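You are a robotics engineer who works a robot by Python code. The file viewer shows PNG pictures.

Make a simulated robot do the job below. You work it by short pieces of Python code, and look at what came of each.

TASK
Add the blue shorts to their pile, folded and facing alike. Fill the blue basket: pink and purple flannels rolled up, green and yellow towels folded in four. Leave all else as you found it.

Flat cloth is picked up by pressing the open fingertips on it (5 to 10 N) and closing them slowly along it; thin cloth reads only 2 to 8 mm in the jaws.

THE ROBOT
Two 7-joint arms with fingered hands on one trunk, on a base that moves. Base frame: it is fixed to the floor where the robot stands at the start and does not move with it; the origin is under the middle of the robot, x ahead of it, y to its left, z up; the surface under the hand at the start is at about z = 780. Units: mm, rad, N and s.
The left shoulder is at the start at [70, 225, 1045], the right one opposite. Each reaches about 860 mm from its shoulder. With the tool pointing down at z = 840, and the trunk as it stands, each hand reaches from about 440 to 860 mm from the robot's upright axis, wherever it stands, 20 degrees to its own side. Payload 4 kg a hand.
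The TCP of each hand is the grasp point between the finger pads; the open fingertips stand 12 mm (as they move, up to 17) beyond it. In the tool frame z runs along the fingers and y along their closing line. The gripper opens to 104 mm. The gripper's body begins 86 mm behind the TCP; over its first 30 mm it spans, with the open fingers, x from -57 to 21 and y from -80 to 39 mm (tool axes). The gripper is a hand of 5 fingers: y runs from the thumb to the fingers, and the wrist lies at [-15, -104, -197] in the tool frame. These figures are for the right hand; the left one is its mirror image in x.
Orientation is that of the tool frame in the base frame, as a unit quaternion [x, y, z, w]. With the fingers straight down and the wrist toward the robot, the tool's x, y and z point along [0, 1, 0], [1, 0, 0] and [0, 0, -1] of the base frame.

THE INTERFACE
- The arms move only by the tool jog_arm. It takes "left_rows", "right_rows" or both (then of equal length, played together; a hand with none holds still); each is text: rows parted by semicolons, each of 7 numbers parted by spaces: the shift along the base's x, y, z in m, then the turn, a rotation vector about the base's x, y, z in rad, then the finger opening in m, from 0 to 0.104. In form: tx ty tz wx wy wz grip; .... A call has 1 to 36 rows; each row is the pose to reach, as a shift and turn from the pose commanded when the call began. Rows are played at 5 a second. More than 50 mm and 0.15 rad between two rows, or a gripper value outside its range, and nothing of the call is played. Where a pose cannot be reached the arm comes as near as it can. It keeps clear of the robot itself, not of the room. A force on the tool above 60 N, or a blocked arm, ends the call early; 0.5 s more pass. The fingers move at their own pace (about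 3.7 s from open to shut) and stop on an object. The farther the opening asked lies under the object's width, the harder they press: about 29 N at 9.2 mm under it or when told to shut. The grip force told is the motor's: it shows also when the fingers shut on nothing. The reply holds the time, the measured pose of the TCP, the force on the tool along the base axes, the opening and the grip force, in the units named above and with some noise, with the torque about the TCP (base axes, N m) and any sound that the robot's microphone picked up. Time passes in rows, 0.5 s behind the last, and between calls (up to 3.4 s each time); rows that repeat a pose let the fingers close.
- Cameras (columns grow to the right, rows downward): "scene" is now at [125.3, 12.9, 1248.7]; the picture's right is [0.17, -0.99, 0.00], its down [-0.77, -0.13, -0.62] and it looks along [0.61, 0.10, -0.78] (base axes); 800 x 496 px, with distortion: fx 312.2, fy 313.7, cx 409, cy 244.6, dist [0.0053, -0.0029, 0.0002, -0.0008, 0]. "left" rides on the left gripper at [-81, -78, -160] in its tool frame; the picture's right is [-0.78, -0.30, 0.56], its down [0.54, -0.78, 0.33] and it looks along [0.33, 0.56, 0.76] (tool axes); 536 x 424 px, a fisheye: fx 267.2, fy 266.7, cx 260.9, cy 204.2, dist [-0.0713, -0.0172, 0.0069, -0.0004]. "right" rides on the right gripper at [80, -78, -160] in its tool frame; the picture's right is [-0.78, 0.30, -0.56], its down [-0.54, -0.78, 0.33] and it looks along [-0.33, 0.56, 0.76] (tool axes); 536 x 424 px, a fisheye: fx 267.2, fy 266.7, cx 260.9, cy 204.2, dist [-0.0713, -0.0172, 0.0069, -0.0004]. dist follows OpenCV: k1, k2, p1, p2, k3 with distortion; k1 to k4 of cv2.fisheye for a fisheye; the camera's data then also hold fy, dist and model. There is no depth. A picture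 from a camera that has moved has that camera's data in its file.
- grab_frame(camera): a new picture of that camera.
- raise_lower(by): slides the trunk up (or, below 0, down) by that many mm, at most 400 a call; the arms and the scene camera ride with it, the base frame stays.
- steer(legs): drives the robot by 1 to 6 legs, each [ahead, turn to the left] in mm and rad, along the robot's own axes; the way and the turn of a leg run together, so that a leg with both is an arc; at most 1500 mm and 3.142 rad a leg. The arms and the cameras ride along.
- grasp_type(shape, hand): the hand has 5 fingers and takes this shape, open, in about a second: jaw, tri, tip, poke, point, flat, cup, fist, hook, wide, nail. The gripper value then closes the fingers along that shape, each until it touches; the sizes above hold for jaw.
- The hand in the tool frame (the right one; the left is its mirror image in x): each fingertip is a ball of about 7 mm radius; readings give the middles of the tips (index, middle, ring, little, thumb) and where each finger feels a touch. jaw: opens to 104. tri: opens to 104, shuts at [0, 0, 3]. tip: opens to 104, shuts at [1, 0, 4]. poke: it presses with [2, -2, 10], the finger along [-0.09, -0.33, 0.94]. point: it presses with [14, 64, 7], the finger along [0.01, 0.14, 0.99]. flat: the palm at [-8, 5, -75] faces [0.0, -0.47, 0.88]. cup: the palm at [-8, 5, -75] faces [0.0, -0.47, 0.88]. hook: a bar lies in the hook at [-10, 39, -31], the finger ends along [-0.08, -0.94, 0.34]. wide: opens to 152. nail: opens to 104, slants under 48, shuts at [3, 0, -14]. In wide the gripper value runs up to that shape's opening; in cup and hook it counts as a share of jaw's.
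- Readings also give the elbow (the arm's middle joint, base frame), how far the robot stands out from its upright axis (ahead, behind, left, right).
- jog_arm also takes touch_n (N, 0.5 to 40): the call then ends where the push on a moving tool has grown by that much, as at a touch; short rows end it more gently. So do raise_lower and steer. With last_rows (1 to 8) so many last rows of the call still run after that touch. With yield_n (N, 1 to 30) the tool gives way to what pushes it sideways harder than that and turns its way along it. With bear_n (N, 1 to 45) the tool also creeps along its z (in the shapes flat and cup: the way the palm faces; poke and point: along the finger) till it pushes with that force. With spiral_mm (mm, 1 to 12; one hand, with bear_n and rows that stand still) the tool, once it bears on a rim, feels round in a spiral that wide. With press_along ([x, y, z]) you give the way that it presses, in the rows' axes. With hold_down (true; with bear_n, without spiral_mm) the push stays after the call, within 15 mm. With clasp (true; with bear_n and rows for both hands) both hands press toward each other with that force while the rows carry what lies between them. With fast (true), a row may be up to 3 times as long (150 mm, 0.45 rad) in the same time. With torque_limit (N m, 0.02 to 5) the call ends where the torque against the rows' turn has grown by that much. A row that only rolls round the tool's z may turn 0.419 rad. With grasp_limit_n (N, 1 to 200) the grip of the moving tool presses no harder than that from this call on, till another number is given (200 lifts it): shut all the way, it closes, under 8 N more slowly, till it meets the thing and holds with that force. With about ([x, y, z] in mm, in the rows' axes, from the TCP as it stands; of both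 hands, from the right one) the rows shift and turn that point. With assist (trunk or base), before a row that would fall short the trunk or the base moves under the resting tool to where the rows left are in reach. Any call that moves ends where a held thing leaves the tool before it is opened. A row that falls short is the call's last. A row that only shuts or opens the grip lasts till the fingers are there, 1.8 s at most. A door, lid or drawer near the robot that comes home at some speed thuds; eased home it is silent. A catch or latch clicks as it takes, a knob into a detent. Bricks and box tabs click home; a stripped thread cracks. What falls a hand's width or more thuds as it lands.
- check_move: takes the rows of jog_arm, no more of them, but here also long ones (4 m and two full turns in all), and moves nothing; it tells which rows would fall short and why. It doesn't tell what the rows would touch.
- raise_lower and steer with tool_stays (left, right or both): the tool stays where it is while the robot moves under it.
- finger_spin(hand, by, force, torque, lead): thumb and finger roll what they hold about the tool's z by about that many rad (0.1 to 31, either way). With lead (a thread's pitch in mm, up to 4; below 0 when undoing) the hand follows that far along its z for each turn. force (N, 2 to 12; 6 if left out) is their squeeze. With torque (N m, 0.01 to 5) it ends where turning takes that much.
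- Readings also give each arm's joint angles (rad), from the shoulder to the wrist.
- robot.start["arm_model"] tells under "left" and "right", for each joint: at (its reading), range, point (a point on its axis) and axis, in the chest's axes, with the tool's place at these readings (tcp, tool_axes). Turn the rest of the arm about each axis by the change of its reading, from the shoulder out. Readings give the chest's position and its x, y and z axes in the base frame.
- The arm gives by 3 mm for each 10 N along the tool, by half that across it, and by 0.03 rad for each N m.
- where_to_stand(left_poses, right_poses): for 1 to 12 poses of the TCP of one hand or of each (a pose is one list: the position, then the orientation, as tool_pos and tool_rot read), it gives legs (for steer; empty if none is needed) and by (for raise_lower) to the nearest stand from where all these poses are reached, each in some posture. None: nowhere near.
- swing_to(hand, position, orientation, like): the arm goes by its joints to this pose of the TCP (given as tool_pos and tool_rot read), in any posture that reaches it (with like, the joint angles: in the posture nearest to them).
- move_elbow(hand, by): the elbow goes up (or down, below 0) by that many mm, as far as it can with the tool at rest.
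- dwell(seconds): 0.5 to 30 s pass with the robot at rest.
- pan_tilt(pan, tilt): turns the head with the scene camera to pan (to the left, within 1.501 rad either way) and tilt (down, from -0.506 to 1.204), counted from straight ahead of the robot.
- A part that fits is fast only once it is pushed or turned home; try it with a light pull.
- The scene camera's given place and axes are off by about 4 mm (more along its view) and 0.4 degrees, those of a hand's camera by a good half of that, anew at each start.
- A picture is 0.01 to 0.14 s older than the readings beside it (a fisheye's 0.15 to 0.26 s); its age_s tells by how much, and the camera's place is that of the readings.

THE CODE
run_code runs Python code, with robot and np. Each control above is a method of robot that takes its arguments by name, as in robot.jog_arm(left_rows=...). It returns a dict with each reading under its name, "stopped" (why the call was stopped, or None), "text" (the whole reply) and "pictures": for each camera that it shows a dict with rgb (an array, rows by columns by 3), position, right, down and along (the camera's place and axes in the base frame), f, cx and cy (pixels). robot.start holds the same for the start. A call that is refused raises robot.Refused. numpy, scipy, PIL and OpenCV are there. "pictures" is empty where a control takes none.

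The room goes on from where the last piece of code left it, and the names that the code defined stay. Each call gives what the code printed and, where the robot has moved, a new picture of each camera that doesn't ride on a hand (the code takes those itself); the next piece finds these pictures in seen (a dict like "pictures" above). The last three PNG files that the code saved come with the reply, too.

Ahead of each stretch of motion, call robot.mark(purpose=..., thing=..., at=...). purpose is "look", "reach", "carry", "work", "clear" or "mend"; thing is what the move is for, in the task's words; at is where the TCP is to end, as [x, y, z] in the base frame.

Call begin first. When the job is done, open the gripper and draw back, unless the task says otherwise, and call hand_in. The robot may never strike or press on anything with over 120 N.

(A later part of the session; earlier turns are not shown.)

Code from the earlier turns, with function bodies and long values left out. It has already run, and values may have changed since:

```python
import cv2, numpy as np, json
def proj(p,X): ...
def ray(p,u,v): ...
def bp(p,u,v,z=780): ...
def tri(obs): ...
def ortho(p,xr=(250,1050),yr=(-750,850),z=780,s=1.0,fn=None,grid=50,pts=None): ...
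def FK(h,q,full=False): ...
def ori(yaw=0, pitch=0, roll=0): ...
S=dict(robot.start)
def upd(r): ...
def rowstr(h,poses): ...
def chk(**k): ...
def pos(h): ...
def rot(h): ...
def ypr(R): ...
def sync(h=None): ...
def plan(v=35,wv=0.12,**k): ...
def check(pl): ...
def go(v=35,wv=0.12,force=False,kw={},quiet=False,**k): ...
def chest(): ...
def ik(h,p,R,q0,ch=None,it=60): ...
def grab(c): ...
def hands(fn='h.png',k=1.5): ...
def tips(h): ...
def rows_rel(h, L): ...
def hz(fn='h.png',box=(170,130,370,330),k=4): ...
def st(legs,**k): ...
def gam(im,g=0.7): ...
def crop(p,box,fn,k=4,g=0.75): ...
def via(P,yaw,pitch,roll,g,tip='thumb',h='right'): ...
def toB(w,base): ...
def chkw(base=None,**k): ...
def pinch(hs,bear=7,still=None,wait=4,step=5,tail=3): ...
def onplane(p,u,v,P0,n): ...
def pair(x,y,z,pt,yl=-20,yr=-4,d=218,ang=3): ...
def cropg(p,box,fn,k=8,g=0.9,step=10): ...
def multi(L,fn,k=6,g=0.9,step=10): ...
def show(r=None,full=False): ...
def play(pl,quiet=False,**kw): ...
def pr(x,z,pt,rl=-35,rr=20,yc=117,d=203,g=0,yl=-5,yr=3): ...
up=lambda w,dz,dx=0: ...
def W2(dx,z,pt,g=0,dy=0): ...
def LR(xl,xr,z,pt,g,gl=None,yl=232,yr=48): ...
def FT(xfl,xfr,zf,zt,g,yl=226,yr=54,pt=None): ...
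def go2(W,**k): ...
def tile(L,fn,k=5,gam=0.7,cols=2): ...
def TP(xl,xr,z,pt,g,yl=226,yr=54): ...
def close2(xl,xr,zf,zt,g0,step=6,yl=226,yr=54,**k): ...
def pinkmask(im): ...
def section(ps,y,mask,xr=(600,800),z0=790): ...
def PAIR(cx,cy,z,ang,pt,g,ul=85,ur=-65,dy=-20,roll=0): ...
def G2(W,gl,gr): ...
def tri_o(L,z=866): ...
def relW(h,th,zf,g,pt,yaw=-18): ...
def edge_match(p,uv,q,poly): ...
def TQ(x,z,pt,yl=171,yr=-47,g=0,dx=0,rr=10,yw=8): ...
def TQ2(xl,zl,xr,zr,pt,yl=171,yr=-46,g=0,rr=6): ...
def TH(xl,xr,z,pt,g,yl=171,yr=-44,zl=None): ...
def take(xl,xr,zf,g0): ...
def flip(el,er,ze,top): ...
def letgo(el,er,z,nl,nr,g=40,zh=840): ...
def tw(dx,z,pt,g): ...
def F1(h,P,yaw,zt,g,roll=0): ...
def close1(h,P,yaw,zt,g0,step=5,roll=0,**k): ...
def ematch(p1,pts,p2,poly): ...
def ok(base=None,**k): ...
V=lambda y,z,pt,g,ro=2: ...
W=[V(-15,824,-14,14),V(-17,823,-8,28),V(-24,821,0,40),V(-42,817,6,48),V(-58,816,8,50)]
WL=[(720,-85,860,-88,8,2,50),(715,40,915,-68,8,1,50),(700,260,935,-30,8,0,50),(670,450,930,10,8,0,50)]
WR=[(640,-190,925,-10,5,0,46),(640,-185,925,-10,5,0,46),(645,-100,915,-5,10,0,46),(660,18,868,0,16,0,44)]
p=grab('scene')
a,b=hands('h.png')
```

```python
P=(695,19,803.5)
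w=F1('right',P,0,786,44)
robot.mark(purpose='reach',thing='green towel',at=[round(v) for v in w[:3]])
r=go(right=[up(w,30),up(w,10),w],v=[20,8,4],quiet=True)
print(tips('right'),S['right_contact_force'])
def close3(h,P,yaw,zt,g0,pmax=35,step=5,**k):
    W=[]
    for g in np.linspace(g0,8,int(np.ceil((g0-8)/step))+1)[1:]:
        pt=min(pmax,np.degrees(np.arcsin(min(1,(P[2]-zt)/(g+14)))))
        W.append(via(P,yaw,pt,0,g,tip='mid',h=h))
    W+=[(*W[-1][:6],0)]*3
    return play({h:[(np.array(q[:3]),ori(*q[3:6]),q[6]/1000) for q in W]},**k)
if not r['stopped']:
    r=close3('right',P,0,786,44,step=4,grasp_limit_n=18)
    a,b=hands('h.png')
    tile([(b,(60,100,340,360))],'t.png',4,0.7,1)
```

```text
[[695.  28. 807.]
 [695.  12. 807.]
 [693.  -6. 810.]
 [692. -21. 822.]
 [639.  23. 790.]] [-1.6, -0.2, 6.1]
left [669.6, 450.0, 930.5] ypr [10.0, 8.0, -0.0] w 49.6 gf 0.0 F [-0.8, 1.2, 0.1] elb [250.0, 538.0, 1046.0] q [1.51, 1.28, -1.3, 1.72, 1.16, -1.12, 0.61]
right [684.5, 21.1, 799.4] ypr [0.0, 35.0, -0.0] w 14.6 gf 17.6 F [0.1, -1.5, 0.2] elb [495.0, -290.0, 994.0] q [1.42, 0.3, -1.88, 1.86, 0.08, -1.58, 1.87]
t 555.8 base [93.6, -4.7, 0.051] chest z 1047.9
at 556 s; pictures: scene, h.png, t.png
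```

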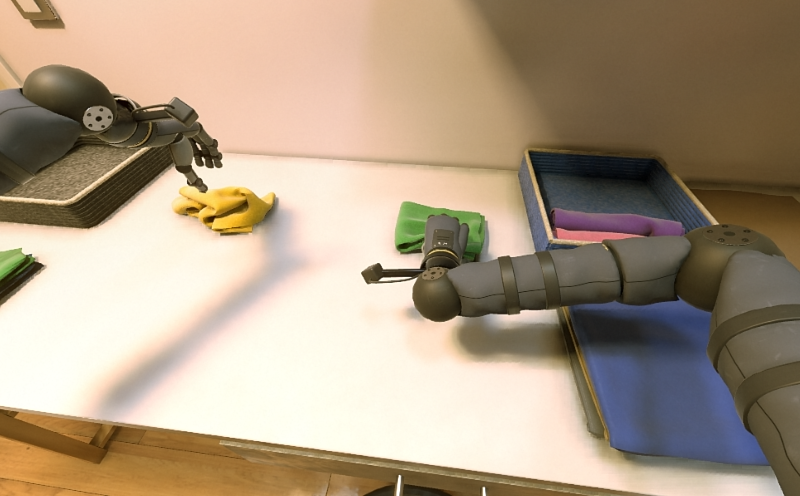

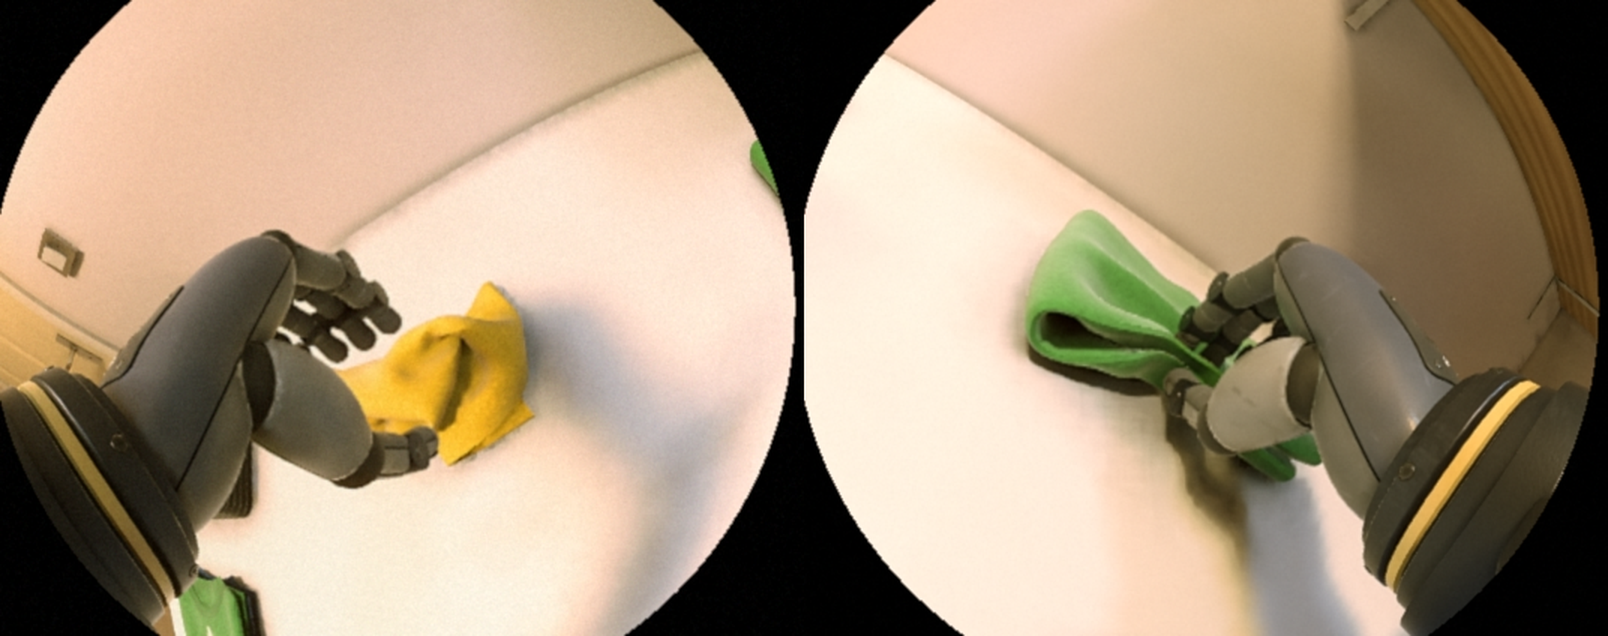

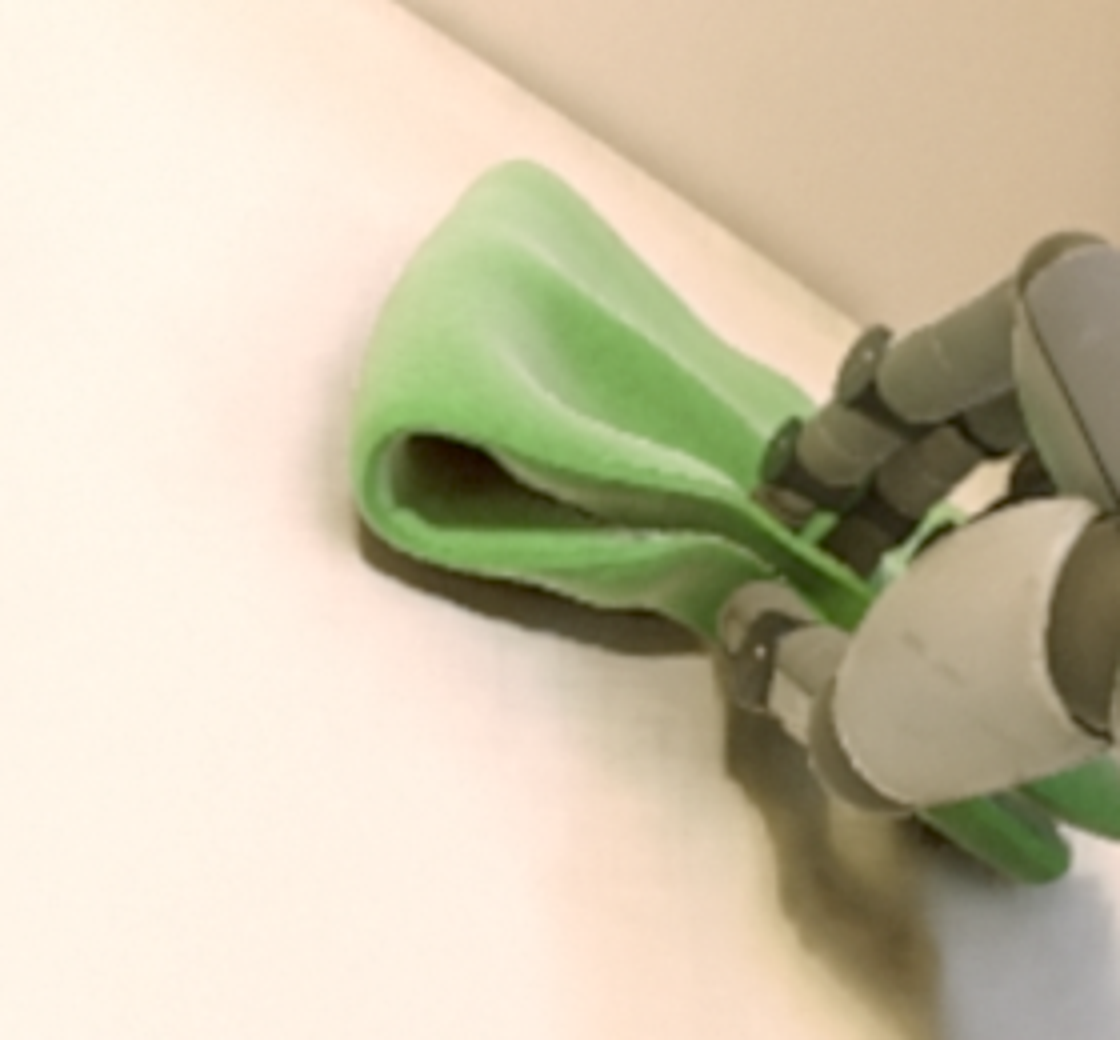

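```python
robot.mark(purpose='carry',thing='green towel',at=[885,-335,950])
W=[(688,21,825,0,38,0,0),(712,10,915,0,45,0,0),(770,-90,975,0,48,0,0),(850,-260,980,0,48,0,0),(885,-335,955,2,46,0,0)]
r=go(right=W,v=[12,25,35,35,25])
p=grab('scene'); a,b=hands('h.png')
tile([(p,(480,80,760,300)),(b,(60,100,400,400))],'t.png',3,0.7,2)
```

```text
left [669.9, 449.9, 930.4] ypr [10.0, 8.0, -0.0] w 49.6 gf 0.0 F [-0.8, 2.0, -1.2] elb [250.0, 538.0, 1047.0] q [1.52, 1.28, -1.31, 1.72, 1.16, -1.12, 0.61]
right [885.2, -335.6, 953.9] ypr [2.0, 46.0, -0.0] w 12.7 gf 18.2 F [0.7, -2.1, -1.7] elb [389.0, -479.0, 1063.0] q [1.68, 0.97, -1.83, 1.41, 0.03, -0.43, 1.69]
t 560.1 base [93.6, -4.7, 0.051] chest z 1047.2
at 560 s; pictures: scene, h.png
```

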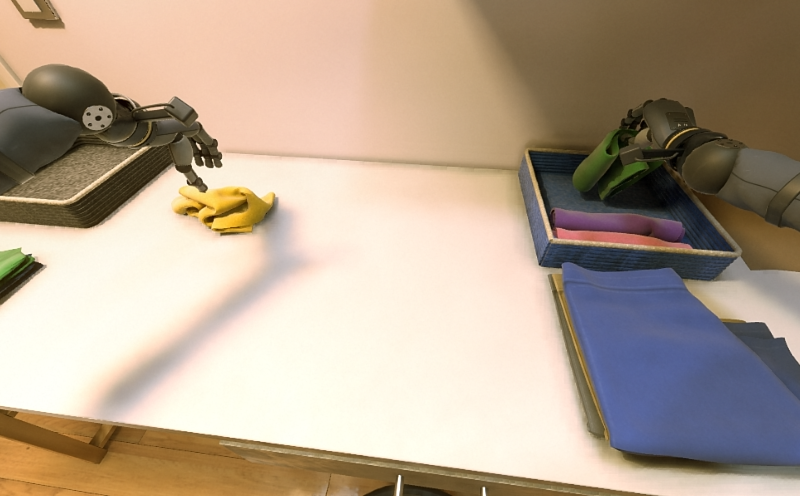

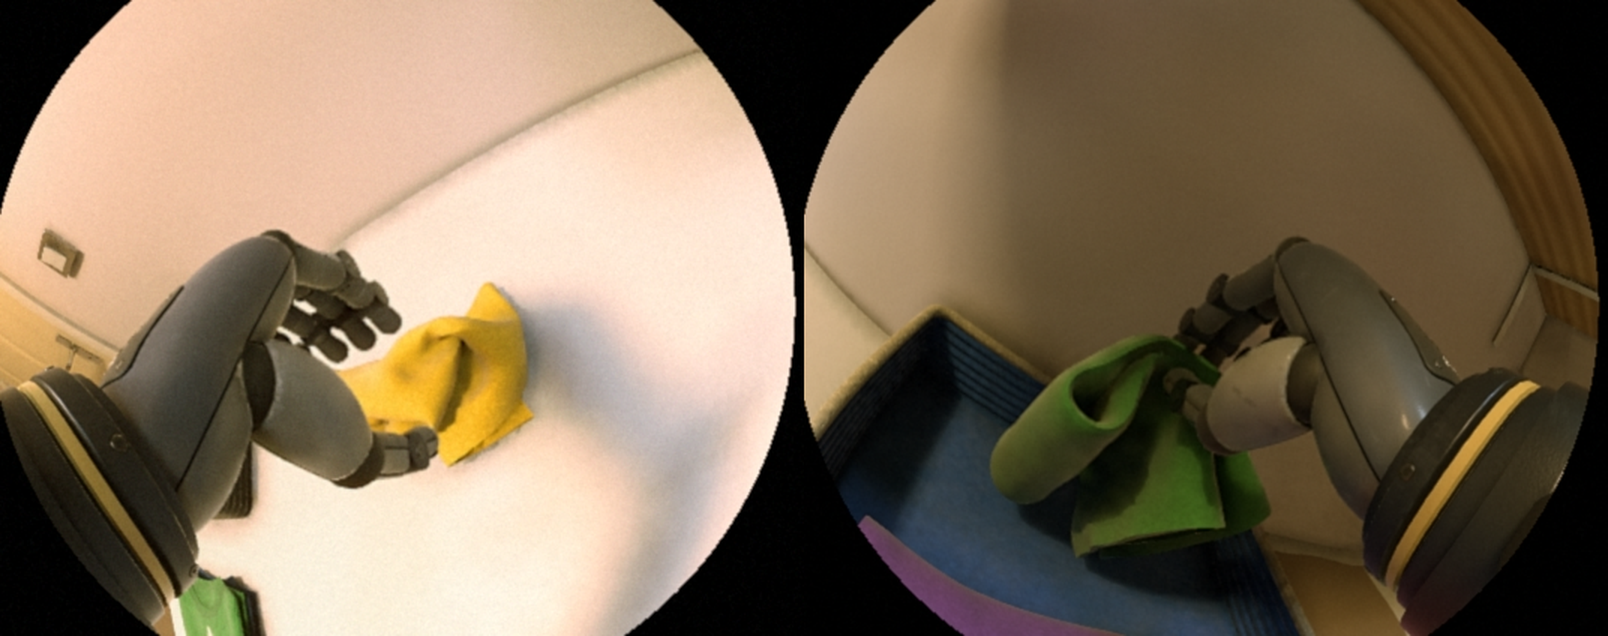

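```python
p=grab('scene'); b=grab('right')
multi([(p,(555,95,685,215)),(b,(110,200,330,390))],'t.png',5,0.55,10)
```

```text
at 563 s; pictures: t.png
```

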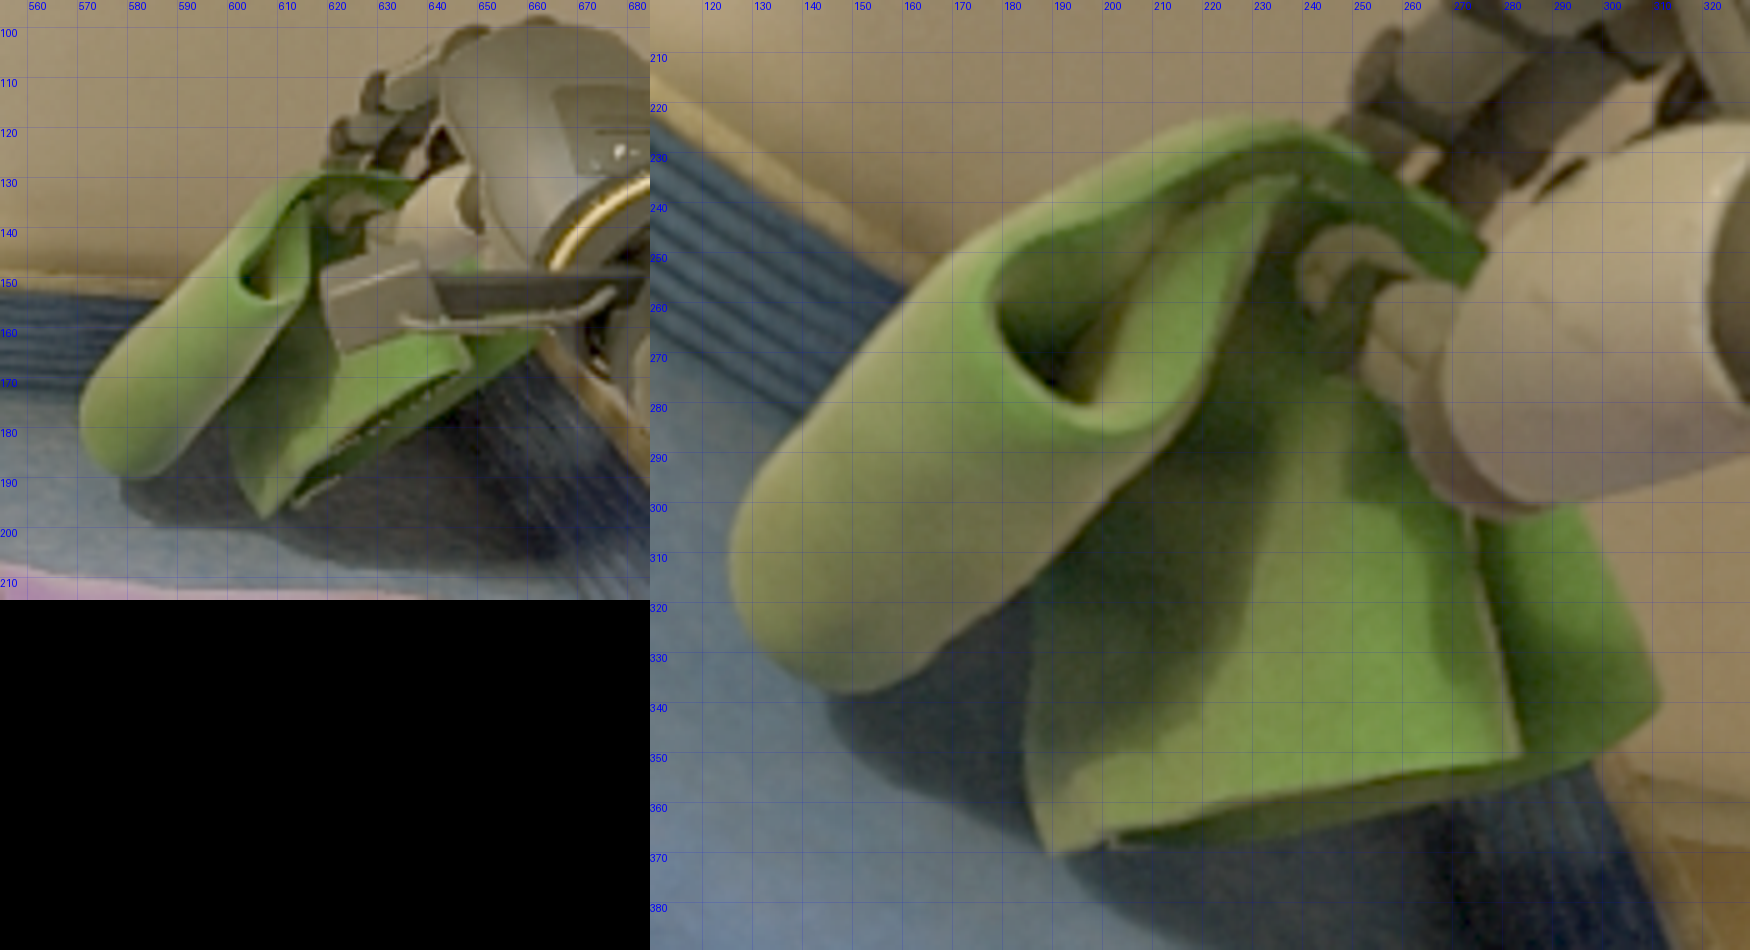

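```python
for n,(s_,c_) in dict(Rfar=((607,198),(189,370)),Rnear=((648,168),(283,351)),Lfar=((580,190),(147,338)),Lnear=((607,155),(198,284))).items():
    print(n,tri([(p,*s_),(b,*c_)]))
```

```text
Rfar (array([ 872.9, -358.9,  811.3]), [[-1.9, -0.6], [3.2, 2.5]])
Rnear (array([ 853.4, -396. ,  902.9]), [[-1.4, 1.0], [3.1, -1.5]])
Lfar (array([ 892.5, -306.8,  812.3]), [[0.1, 0.1], [-0.1, -0.3]])
Lnear (array([ 828.9, -295.4,  939.8]), [[0.0, 0.3], [0.2, -1.0]])
at 563 s; pictures: none, as the robot has not moved
```

```python
robot.mark(purpose='carry',thing='green towel',at=[868,-342,862])
W=[(922,-340,945,2,50,0,0),(918,-341,922,2,50,0,0),(890,-342,892,2,48,0,0),(862,-342,868,2,44,0,0)]
r=go(right=W,v=[20,12,14,12])
p=grab('scene'); b=grab('right')
tile([(p,(520,110,740,260)),(b,(40,150,360,400))],'t.png',4,0.55,2)
```

```text
left [669.6, 449.9, 930.5] ypr [10.0, 8.0, -0.0] w 49.6 gf 0.1 F [0.4, -0.1, 0.5] elb [249.0, 538.0, 1049.0] q [1.51, 1.28, -1.31, 1.72, 1.15, -1.11, 0.62]
right [861.4, -341.6, 868.3] ypr [2.0, 44.0, -0.0] w 12.4 gf 18.3 F [-0.3, -2.1, 0.5] elb [376.0, -488.0, 1015.0] q [1.39, 1.02, -1.66, 1.45, -0.22, -0.46, 1.82]
t 565.1 base [93.6, -4.7, 0.051] chest z 1050.8
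at 565 s; pictures: scene
```

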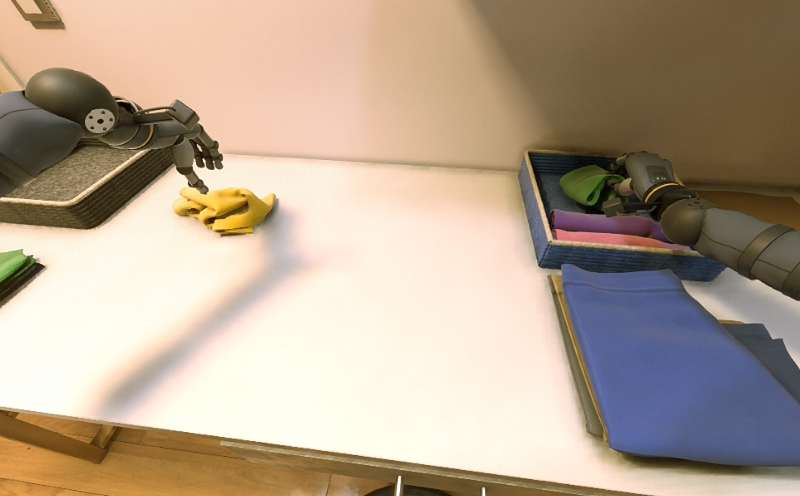

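View /tmp/t.png

```text
The path /tmp/t.png does not exist. Please provide a valid path.
```

```python
multi([(p,(540,135,690,230)),(b,(60,150,340,400))],'t2.png',4,0.55,20)
```

```text
at 565 s; pictures: t2.png
```

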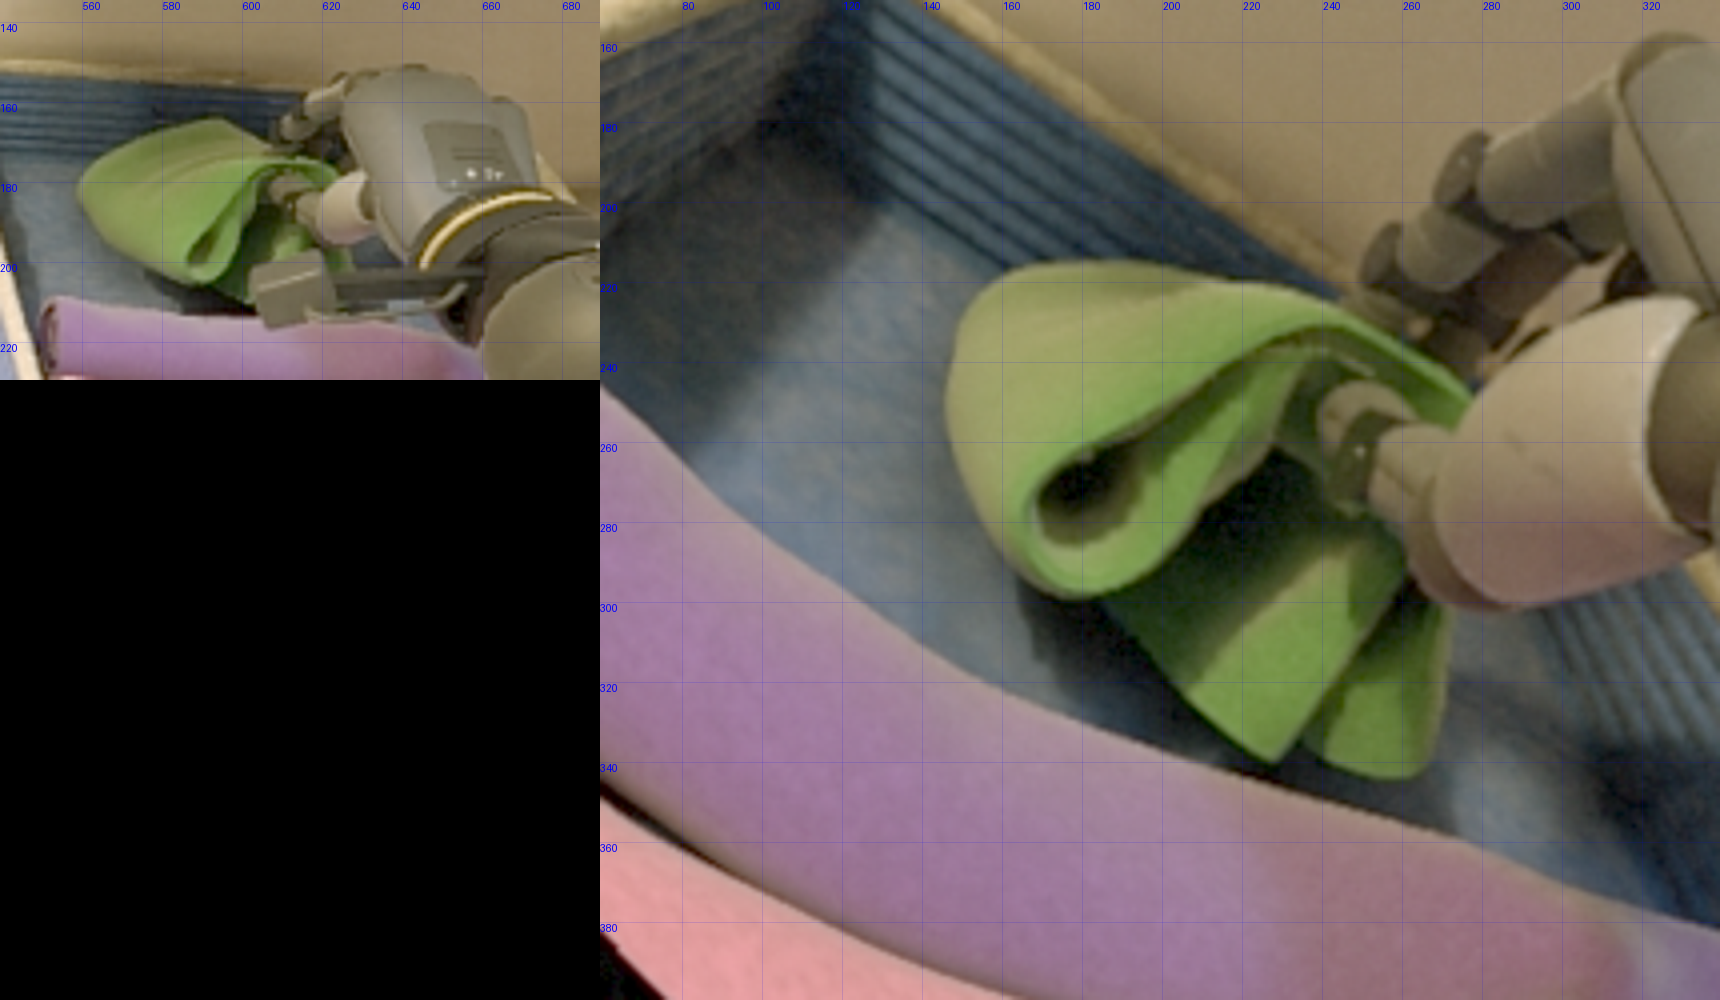

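```python
print('Lnear',tri([(p,587,204),(b,175,299)]))
print('Lfar',tri([(p,559,182),(b,146,250)]))
print('Ltop',tri([(p,594,164),(b,190,215)]))
for n,uv in dict(R1=(228,340),R2=(262,344),R1far=(185,300)).items():
    print(n,[bp(b,*uv,z).round() for z in (790,800,810)])
print('purple',bp(b,200,337,835),bp(b,260,356,835))
print(b['position'])
```

```text
Lnear (array([ 819.3, -300.3,  829. ]), [[0.0, 0.6], [0.5, -2.0]])
Lfar (array([ 948. , -276.1,  782.4]), [[-1.2, 5.0], [6.0, -9.7]])
Ltop (array([ 874.8, -295. ,  877.6]), [[-6.7, 7.4], [22.9, -13.3]])
R1 [array([ 847., -367.,  790.]), array([ 835., -359.,  800.]), array([ 824., -352.,  810.])]
R2 [array([ 859., -406.,  790.]), array([ 847., -395.,  800.]), array([ 835., -385.,  810.])]
R1far [array([ 873., -323.,  790.]), array([ 859., -319.,  800.]), array([ 846., -315.,  810.])]
purple [ 788.75759554 -315.30048486  835.        ] [ 792.08874883 -355.80706583  835.        ]
[ 691.9 -265.4  927.4]
at 565 s; pictures: none, as the robot has not moved
```

```python
robot.mark(purpose='carry',thing='green towel',at=[868,-255,856])
W=[(864,-315,864,2,44,0,0),(868,-255,857,2,44,0,0)]
r=go(right=W,v=12)
p=grab('scene'); b=grab('right')
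multi([(p,(515,135,690,240)),(b,(60,150,400,420))],'t2.png',3,0.55,20)
```

```text
left [669.7, 450.0, 930.4] ypr [10.0, 8.0, -0.0] w 49.6 gf 0.0 F [-0.1, -1.2, 1.4] elb [250.0, 537.9, 1048.0] q [1.52, 1.28, -1.31, 1.72, 1.16, -1.11, 0.62]
right [868.3, -255.3, 856.6] ypr [2.0, 44.0, 0.0] w 12.4 gf 18.2 F [-0.2, -2.3, 0.3] elb [413.0, -453.0, 1008.0] q [1.41, 0.86, -1.7, 1.48, -0.18, -0.64, 1.8]
t 567.4 base [93.6, -4.7, 0.051] chest z 1048.5
at 568 s; pictures: scene, t2.png
```

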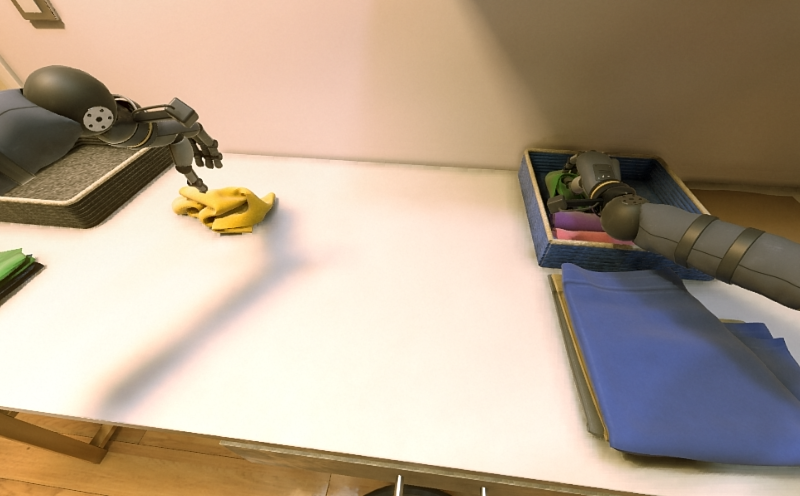

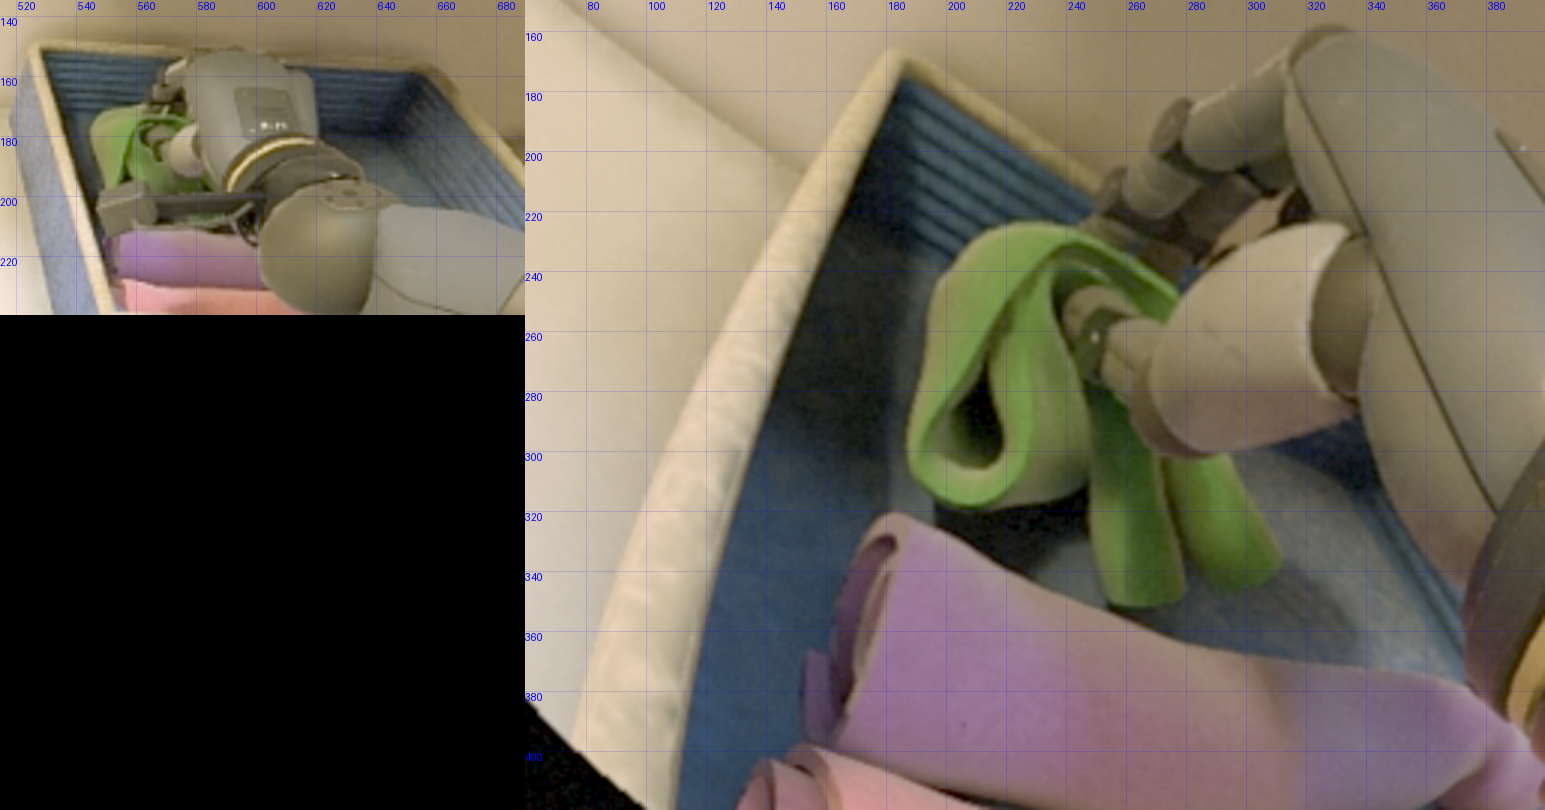

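```python
robot.mark(purpose='mend',thing='green towel',at=[735,110,945])
W=[(880,-275,900,2,44,0,0),(880,-270,990,2,42,0,0),(820,-120,1015,0,38,0,0),(750,70,985,0,32,0,0),(735,120,948,0,30,0,0)]
r=go(right=W,v=[15,25,35,35,22])
p=grab('scene'); a,b=hands('h.png')
multi([(p,(300,100,480,260)),(b,(110,200,330,390))],'t.png',4,0.8,20)
```

```text
left [669.7, 450.3, 930.2] ypr [10.0, 8.0, -0.0] w 49.6 gf 0.1 F [-1.1, 0.1, 0.8] elb [250.0, 538.0, 1047.0] q [1.52, 1.28, -1.31, 1.72, 1.16, -1.12, 0.62]
right [734.8, 121.2, 948.4] ypr [-0.0, 30.0, -0.0] w 9.9 gf 18.1 F [0.5, -0.3, -0.2] elb [497.0, -196.0, 1117.0] q [1.79, 0.01, -1.77, 1.48, 0.63, -1.42, 1.69]
t 572.3 base [93.6, -4.7, 0.051] chest z 1047.9
at 573 s; pictures: scene, h.png, t.png
```

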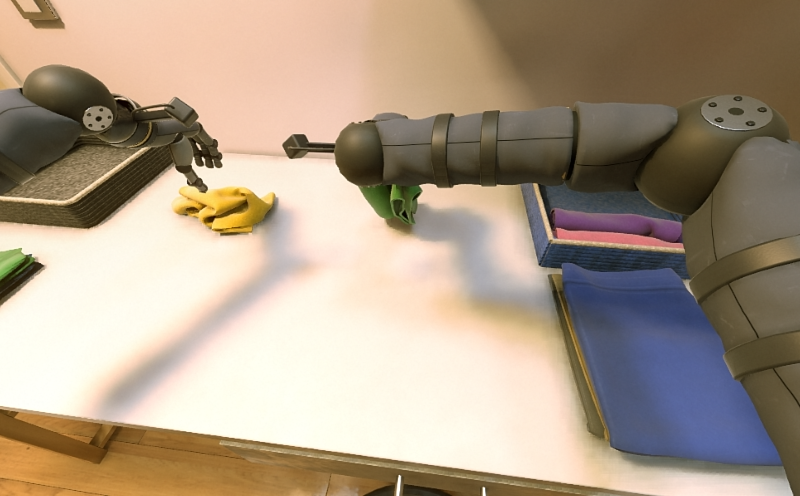

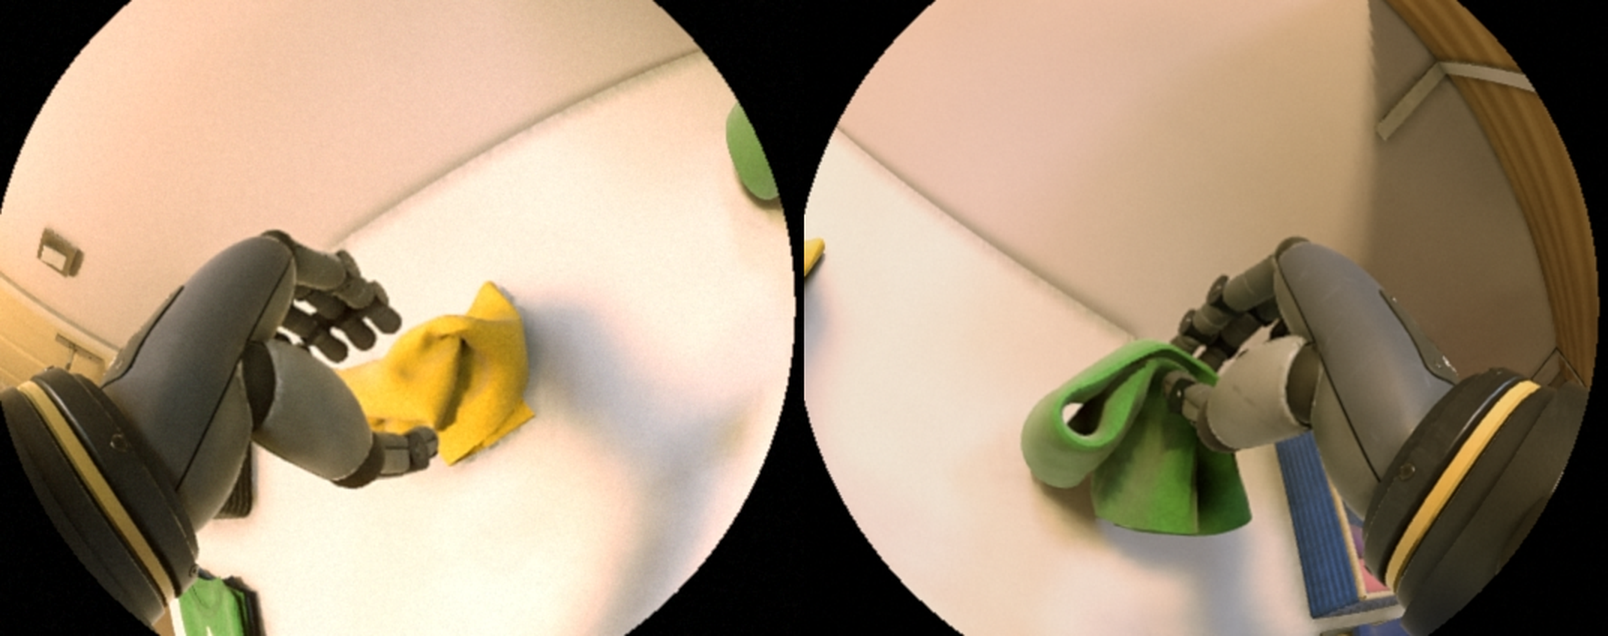

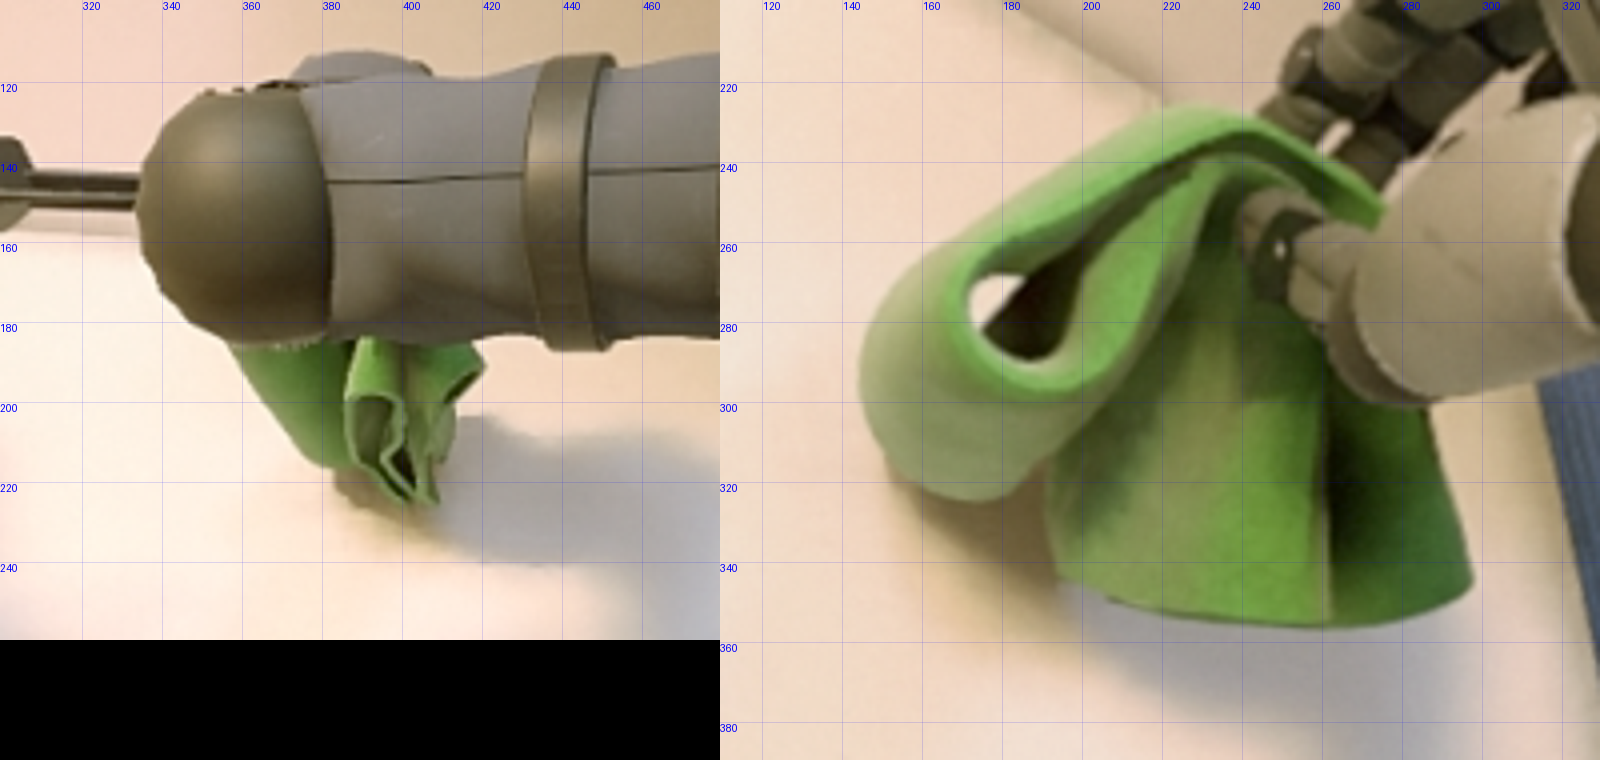

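```python
robot.mark(purpose='mend',thing='green towel',at=[680,-5,822])
W=[(732,112,918,0,30,6,0),(703,55,865,0,30,16,0),(680,-5,824,0,28,22,0)]
WL=[(685,420,930,-15,8,0,52),(705,350,920,-45,8,0,54),(715,290,900,-72,8,0,56)]
r=go(right=W,left=WL,v=[14,16,16],wv=0.13)
p=grab('scene'); a,b=hands('h.png')
ortho(p,(600,860),(-100,200),800,3.5,'o.png')
```

```text
left [715.0, 290.0, 900.1] ypr [-72.0, 8.0, 0.0] w 54.9 gf 0.1 F [-0.5, 1.0, 0.5] elb [385.0, 456.0, 1024.0] q [1.44, 0.79, -1.2, 1.06, 2.04, -1.38, -1.08]
right [680.7, -5.8, 824.3] ypr [-0.0, 28.0, 22.0] w 9.0 gf 18.3 F [0.6, -1.5, 0.0] elb [466.0, -384.0, 1033.0] q [1.54, 0.6, -1.92, 2.02, 0.08, -1.1, 2.12]
t 575.9 base [93.6, -4.7, 0.051] chest z 1048.0
at 576 s; pictures: scene, h.png, o.png
```

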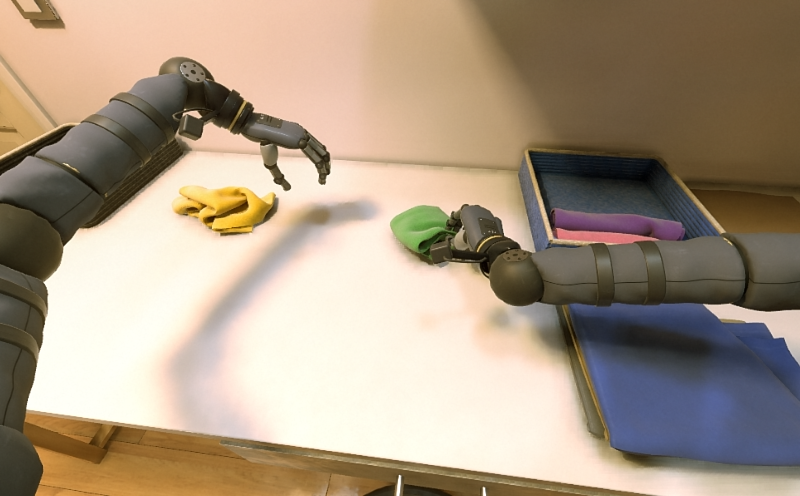

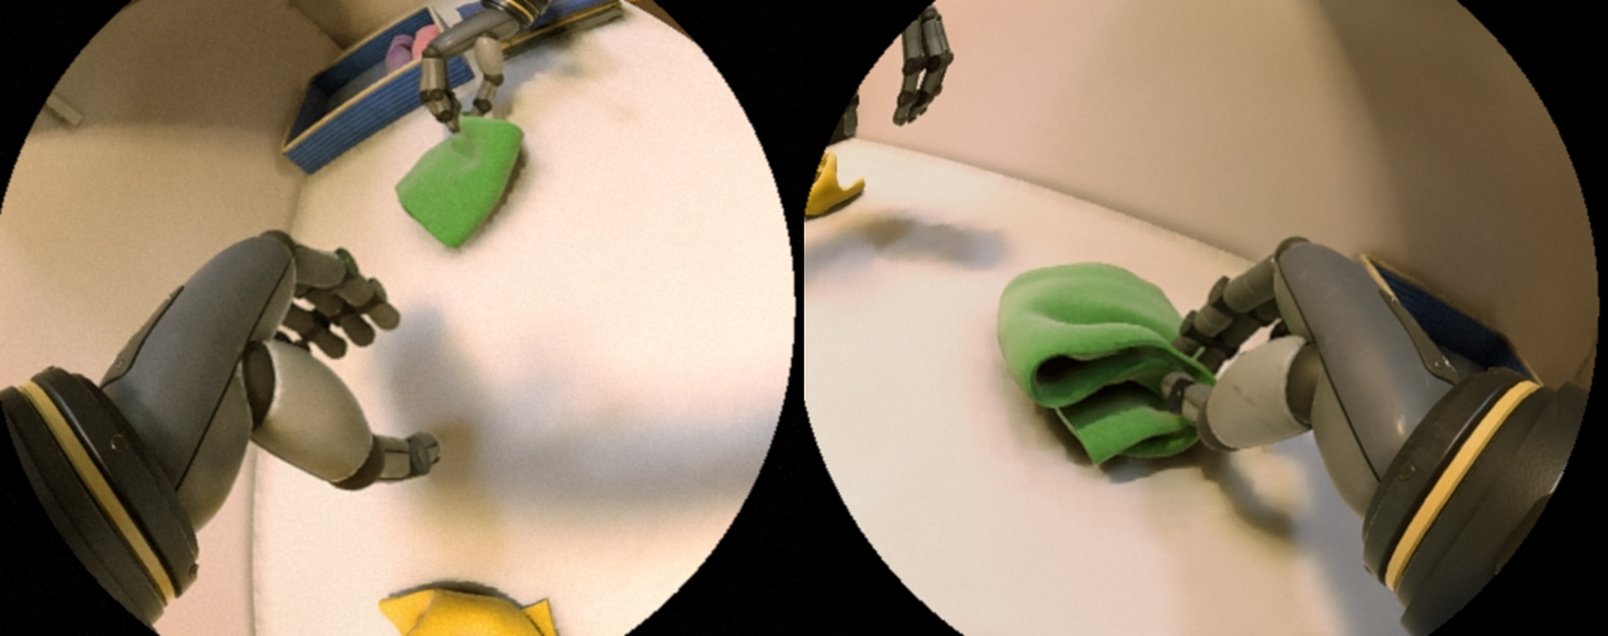

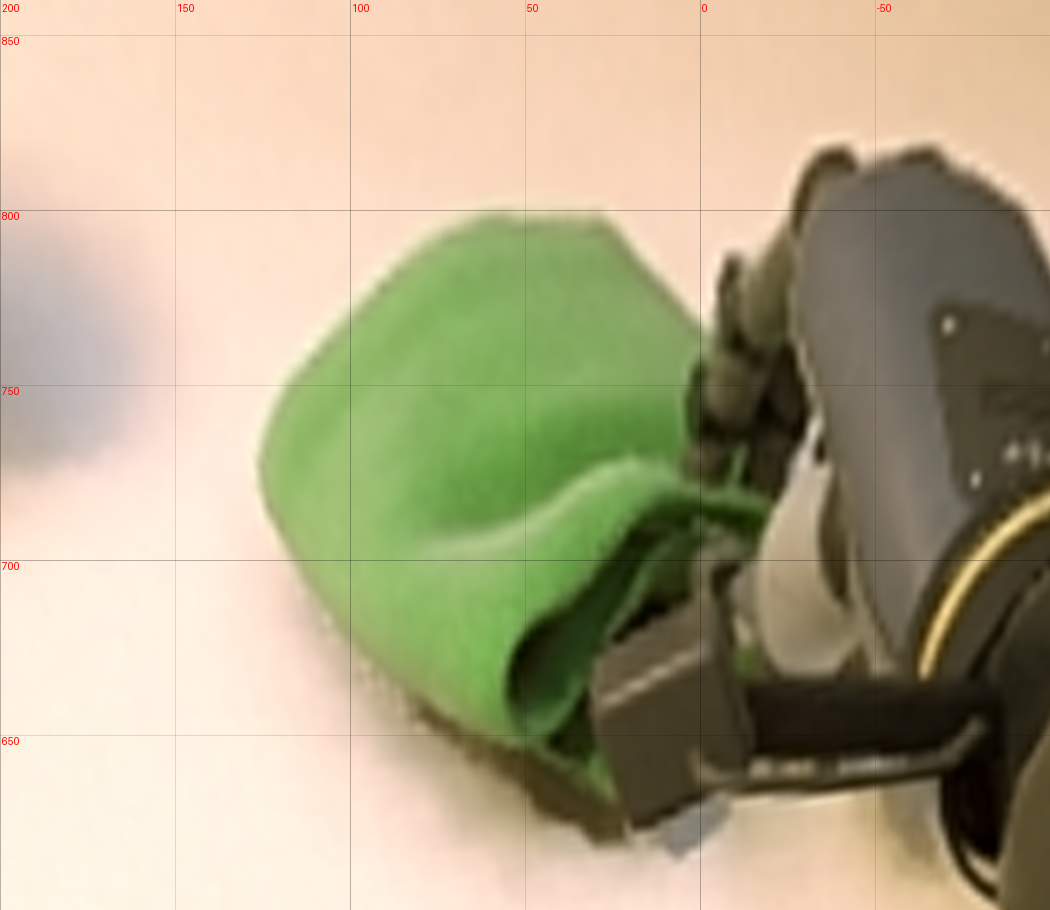

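```python
robot.mark(purpose='mend',thing='green towel',at=[668,105,885])
WR=[(679,-6,824,0,28,22,24),(676,-12,828,0,26,22,44),(665,-45,870,-3,22,16,50),(650,-130,915,-12,15,4,48)]
WL=[(713,280,900,-70,8,0,56),(710,265,900,-68,9,0,56),(695,210,897,-60,12,0,54),(665,120,888,-50,15,0,52)]
r=go(right=WR,left=WL,v=[5,7,22,30])
p=grab('scene'); a,b=hands('h.png')
multi([(p,(370,185,480,275)),(a,(200,150,400,350))],'t.png',5,0.8,10)
```

```text
left [664.6, 120.7, 887.8] ypr [-50.0, 15.0, -0.0] w 52.1 gf 0.1 F [-1.3, 1.2, 0.5] elb [367.0, 472.0, 1020.0] q [1.43, 0.87, -1.38, 1.82, 1.49, -0.77, 0.02]
right [649.8, -129.1, 914.2] ypr [-12.0, 15.0, 4.0] w 47.4 gf 0.0 F [0.5, -1.2, -1.1] elb [426.0, -424.0, 1134.0] q [1.94, 0.74, -1.89, 2.16, 0.84, -1.43, 1.8]
t 578.9 base [93.6, -4.7, 0.051] chest z 1047.9
at 579 s; pictures: scene, h.png, t.png
```

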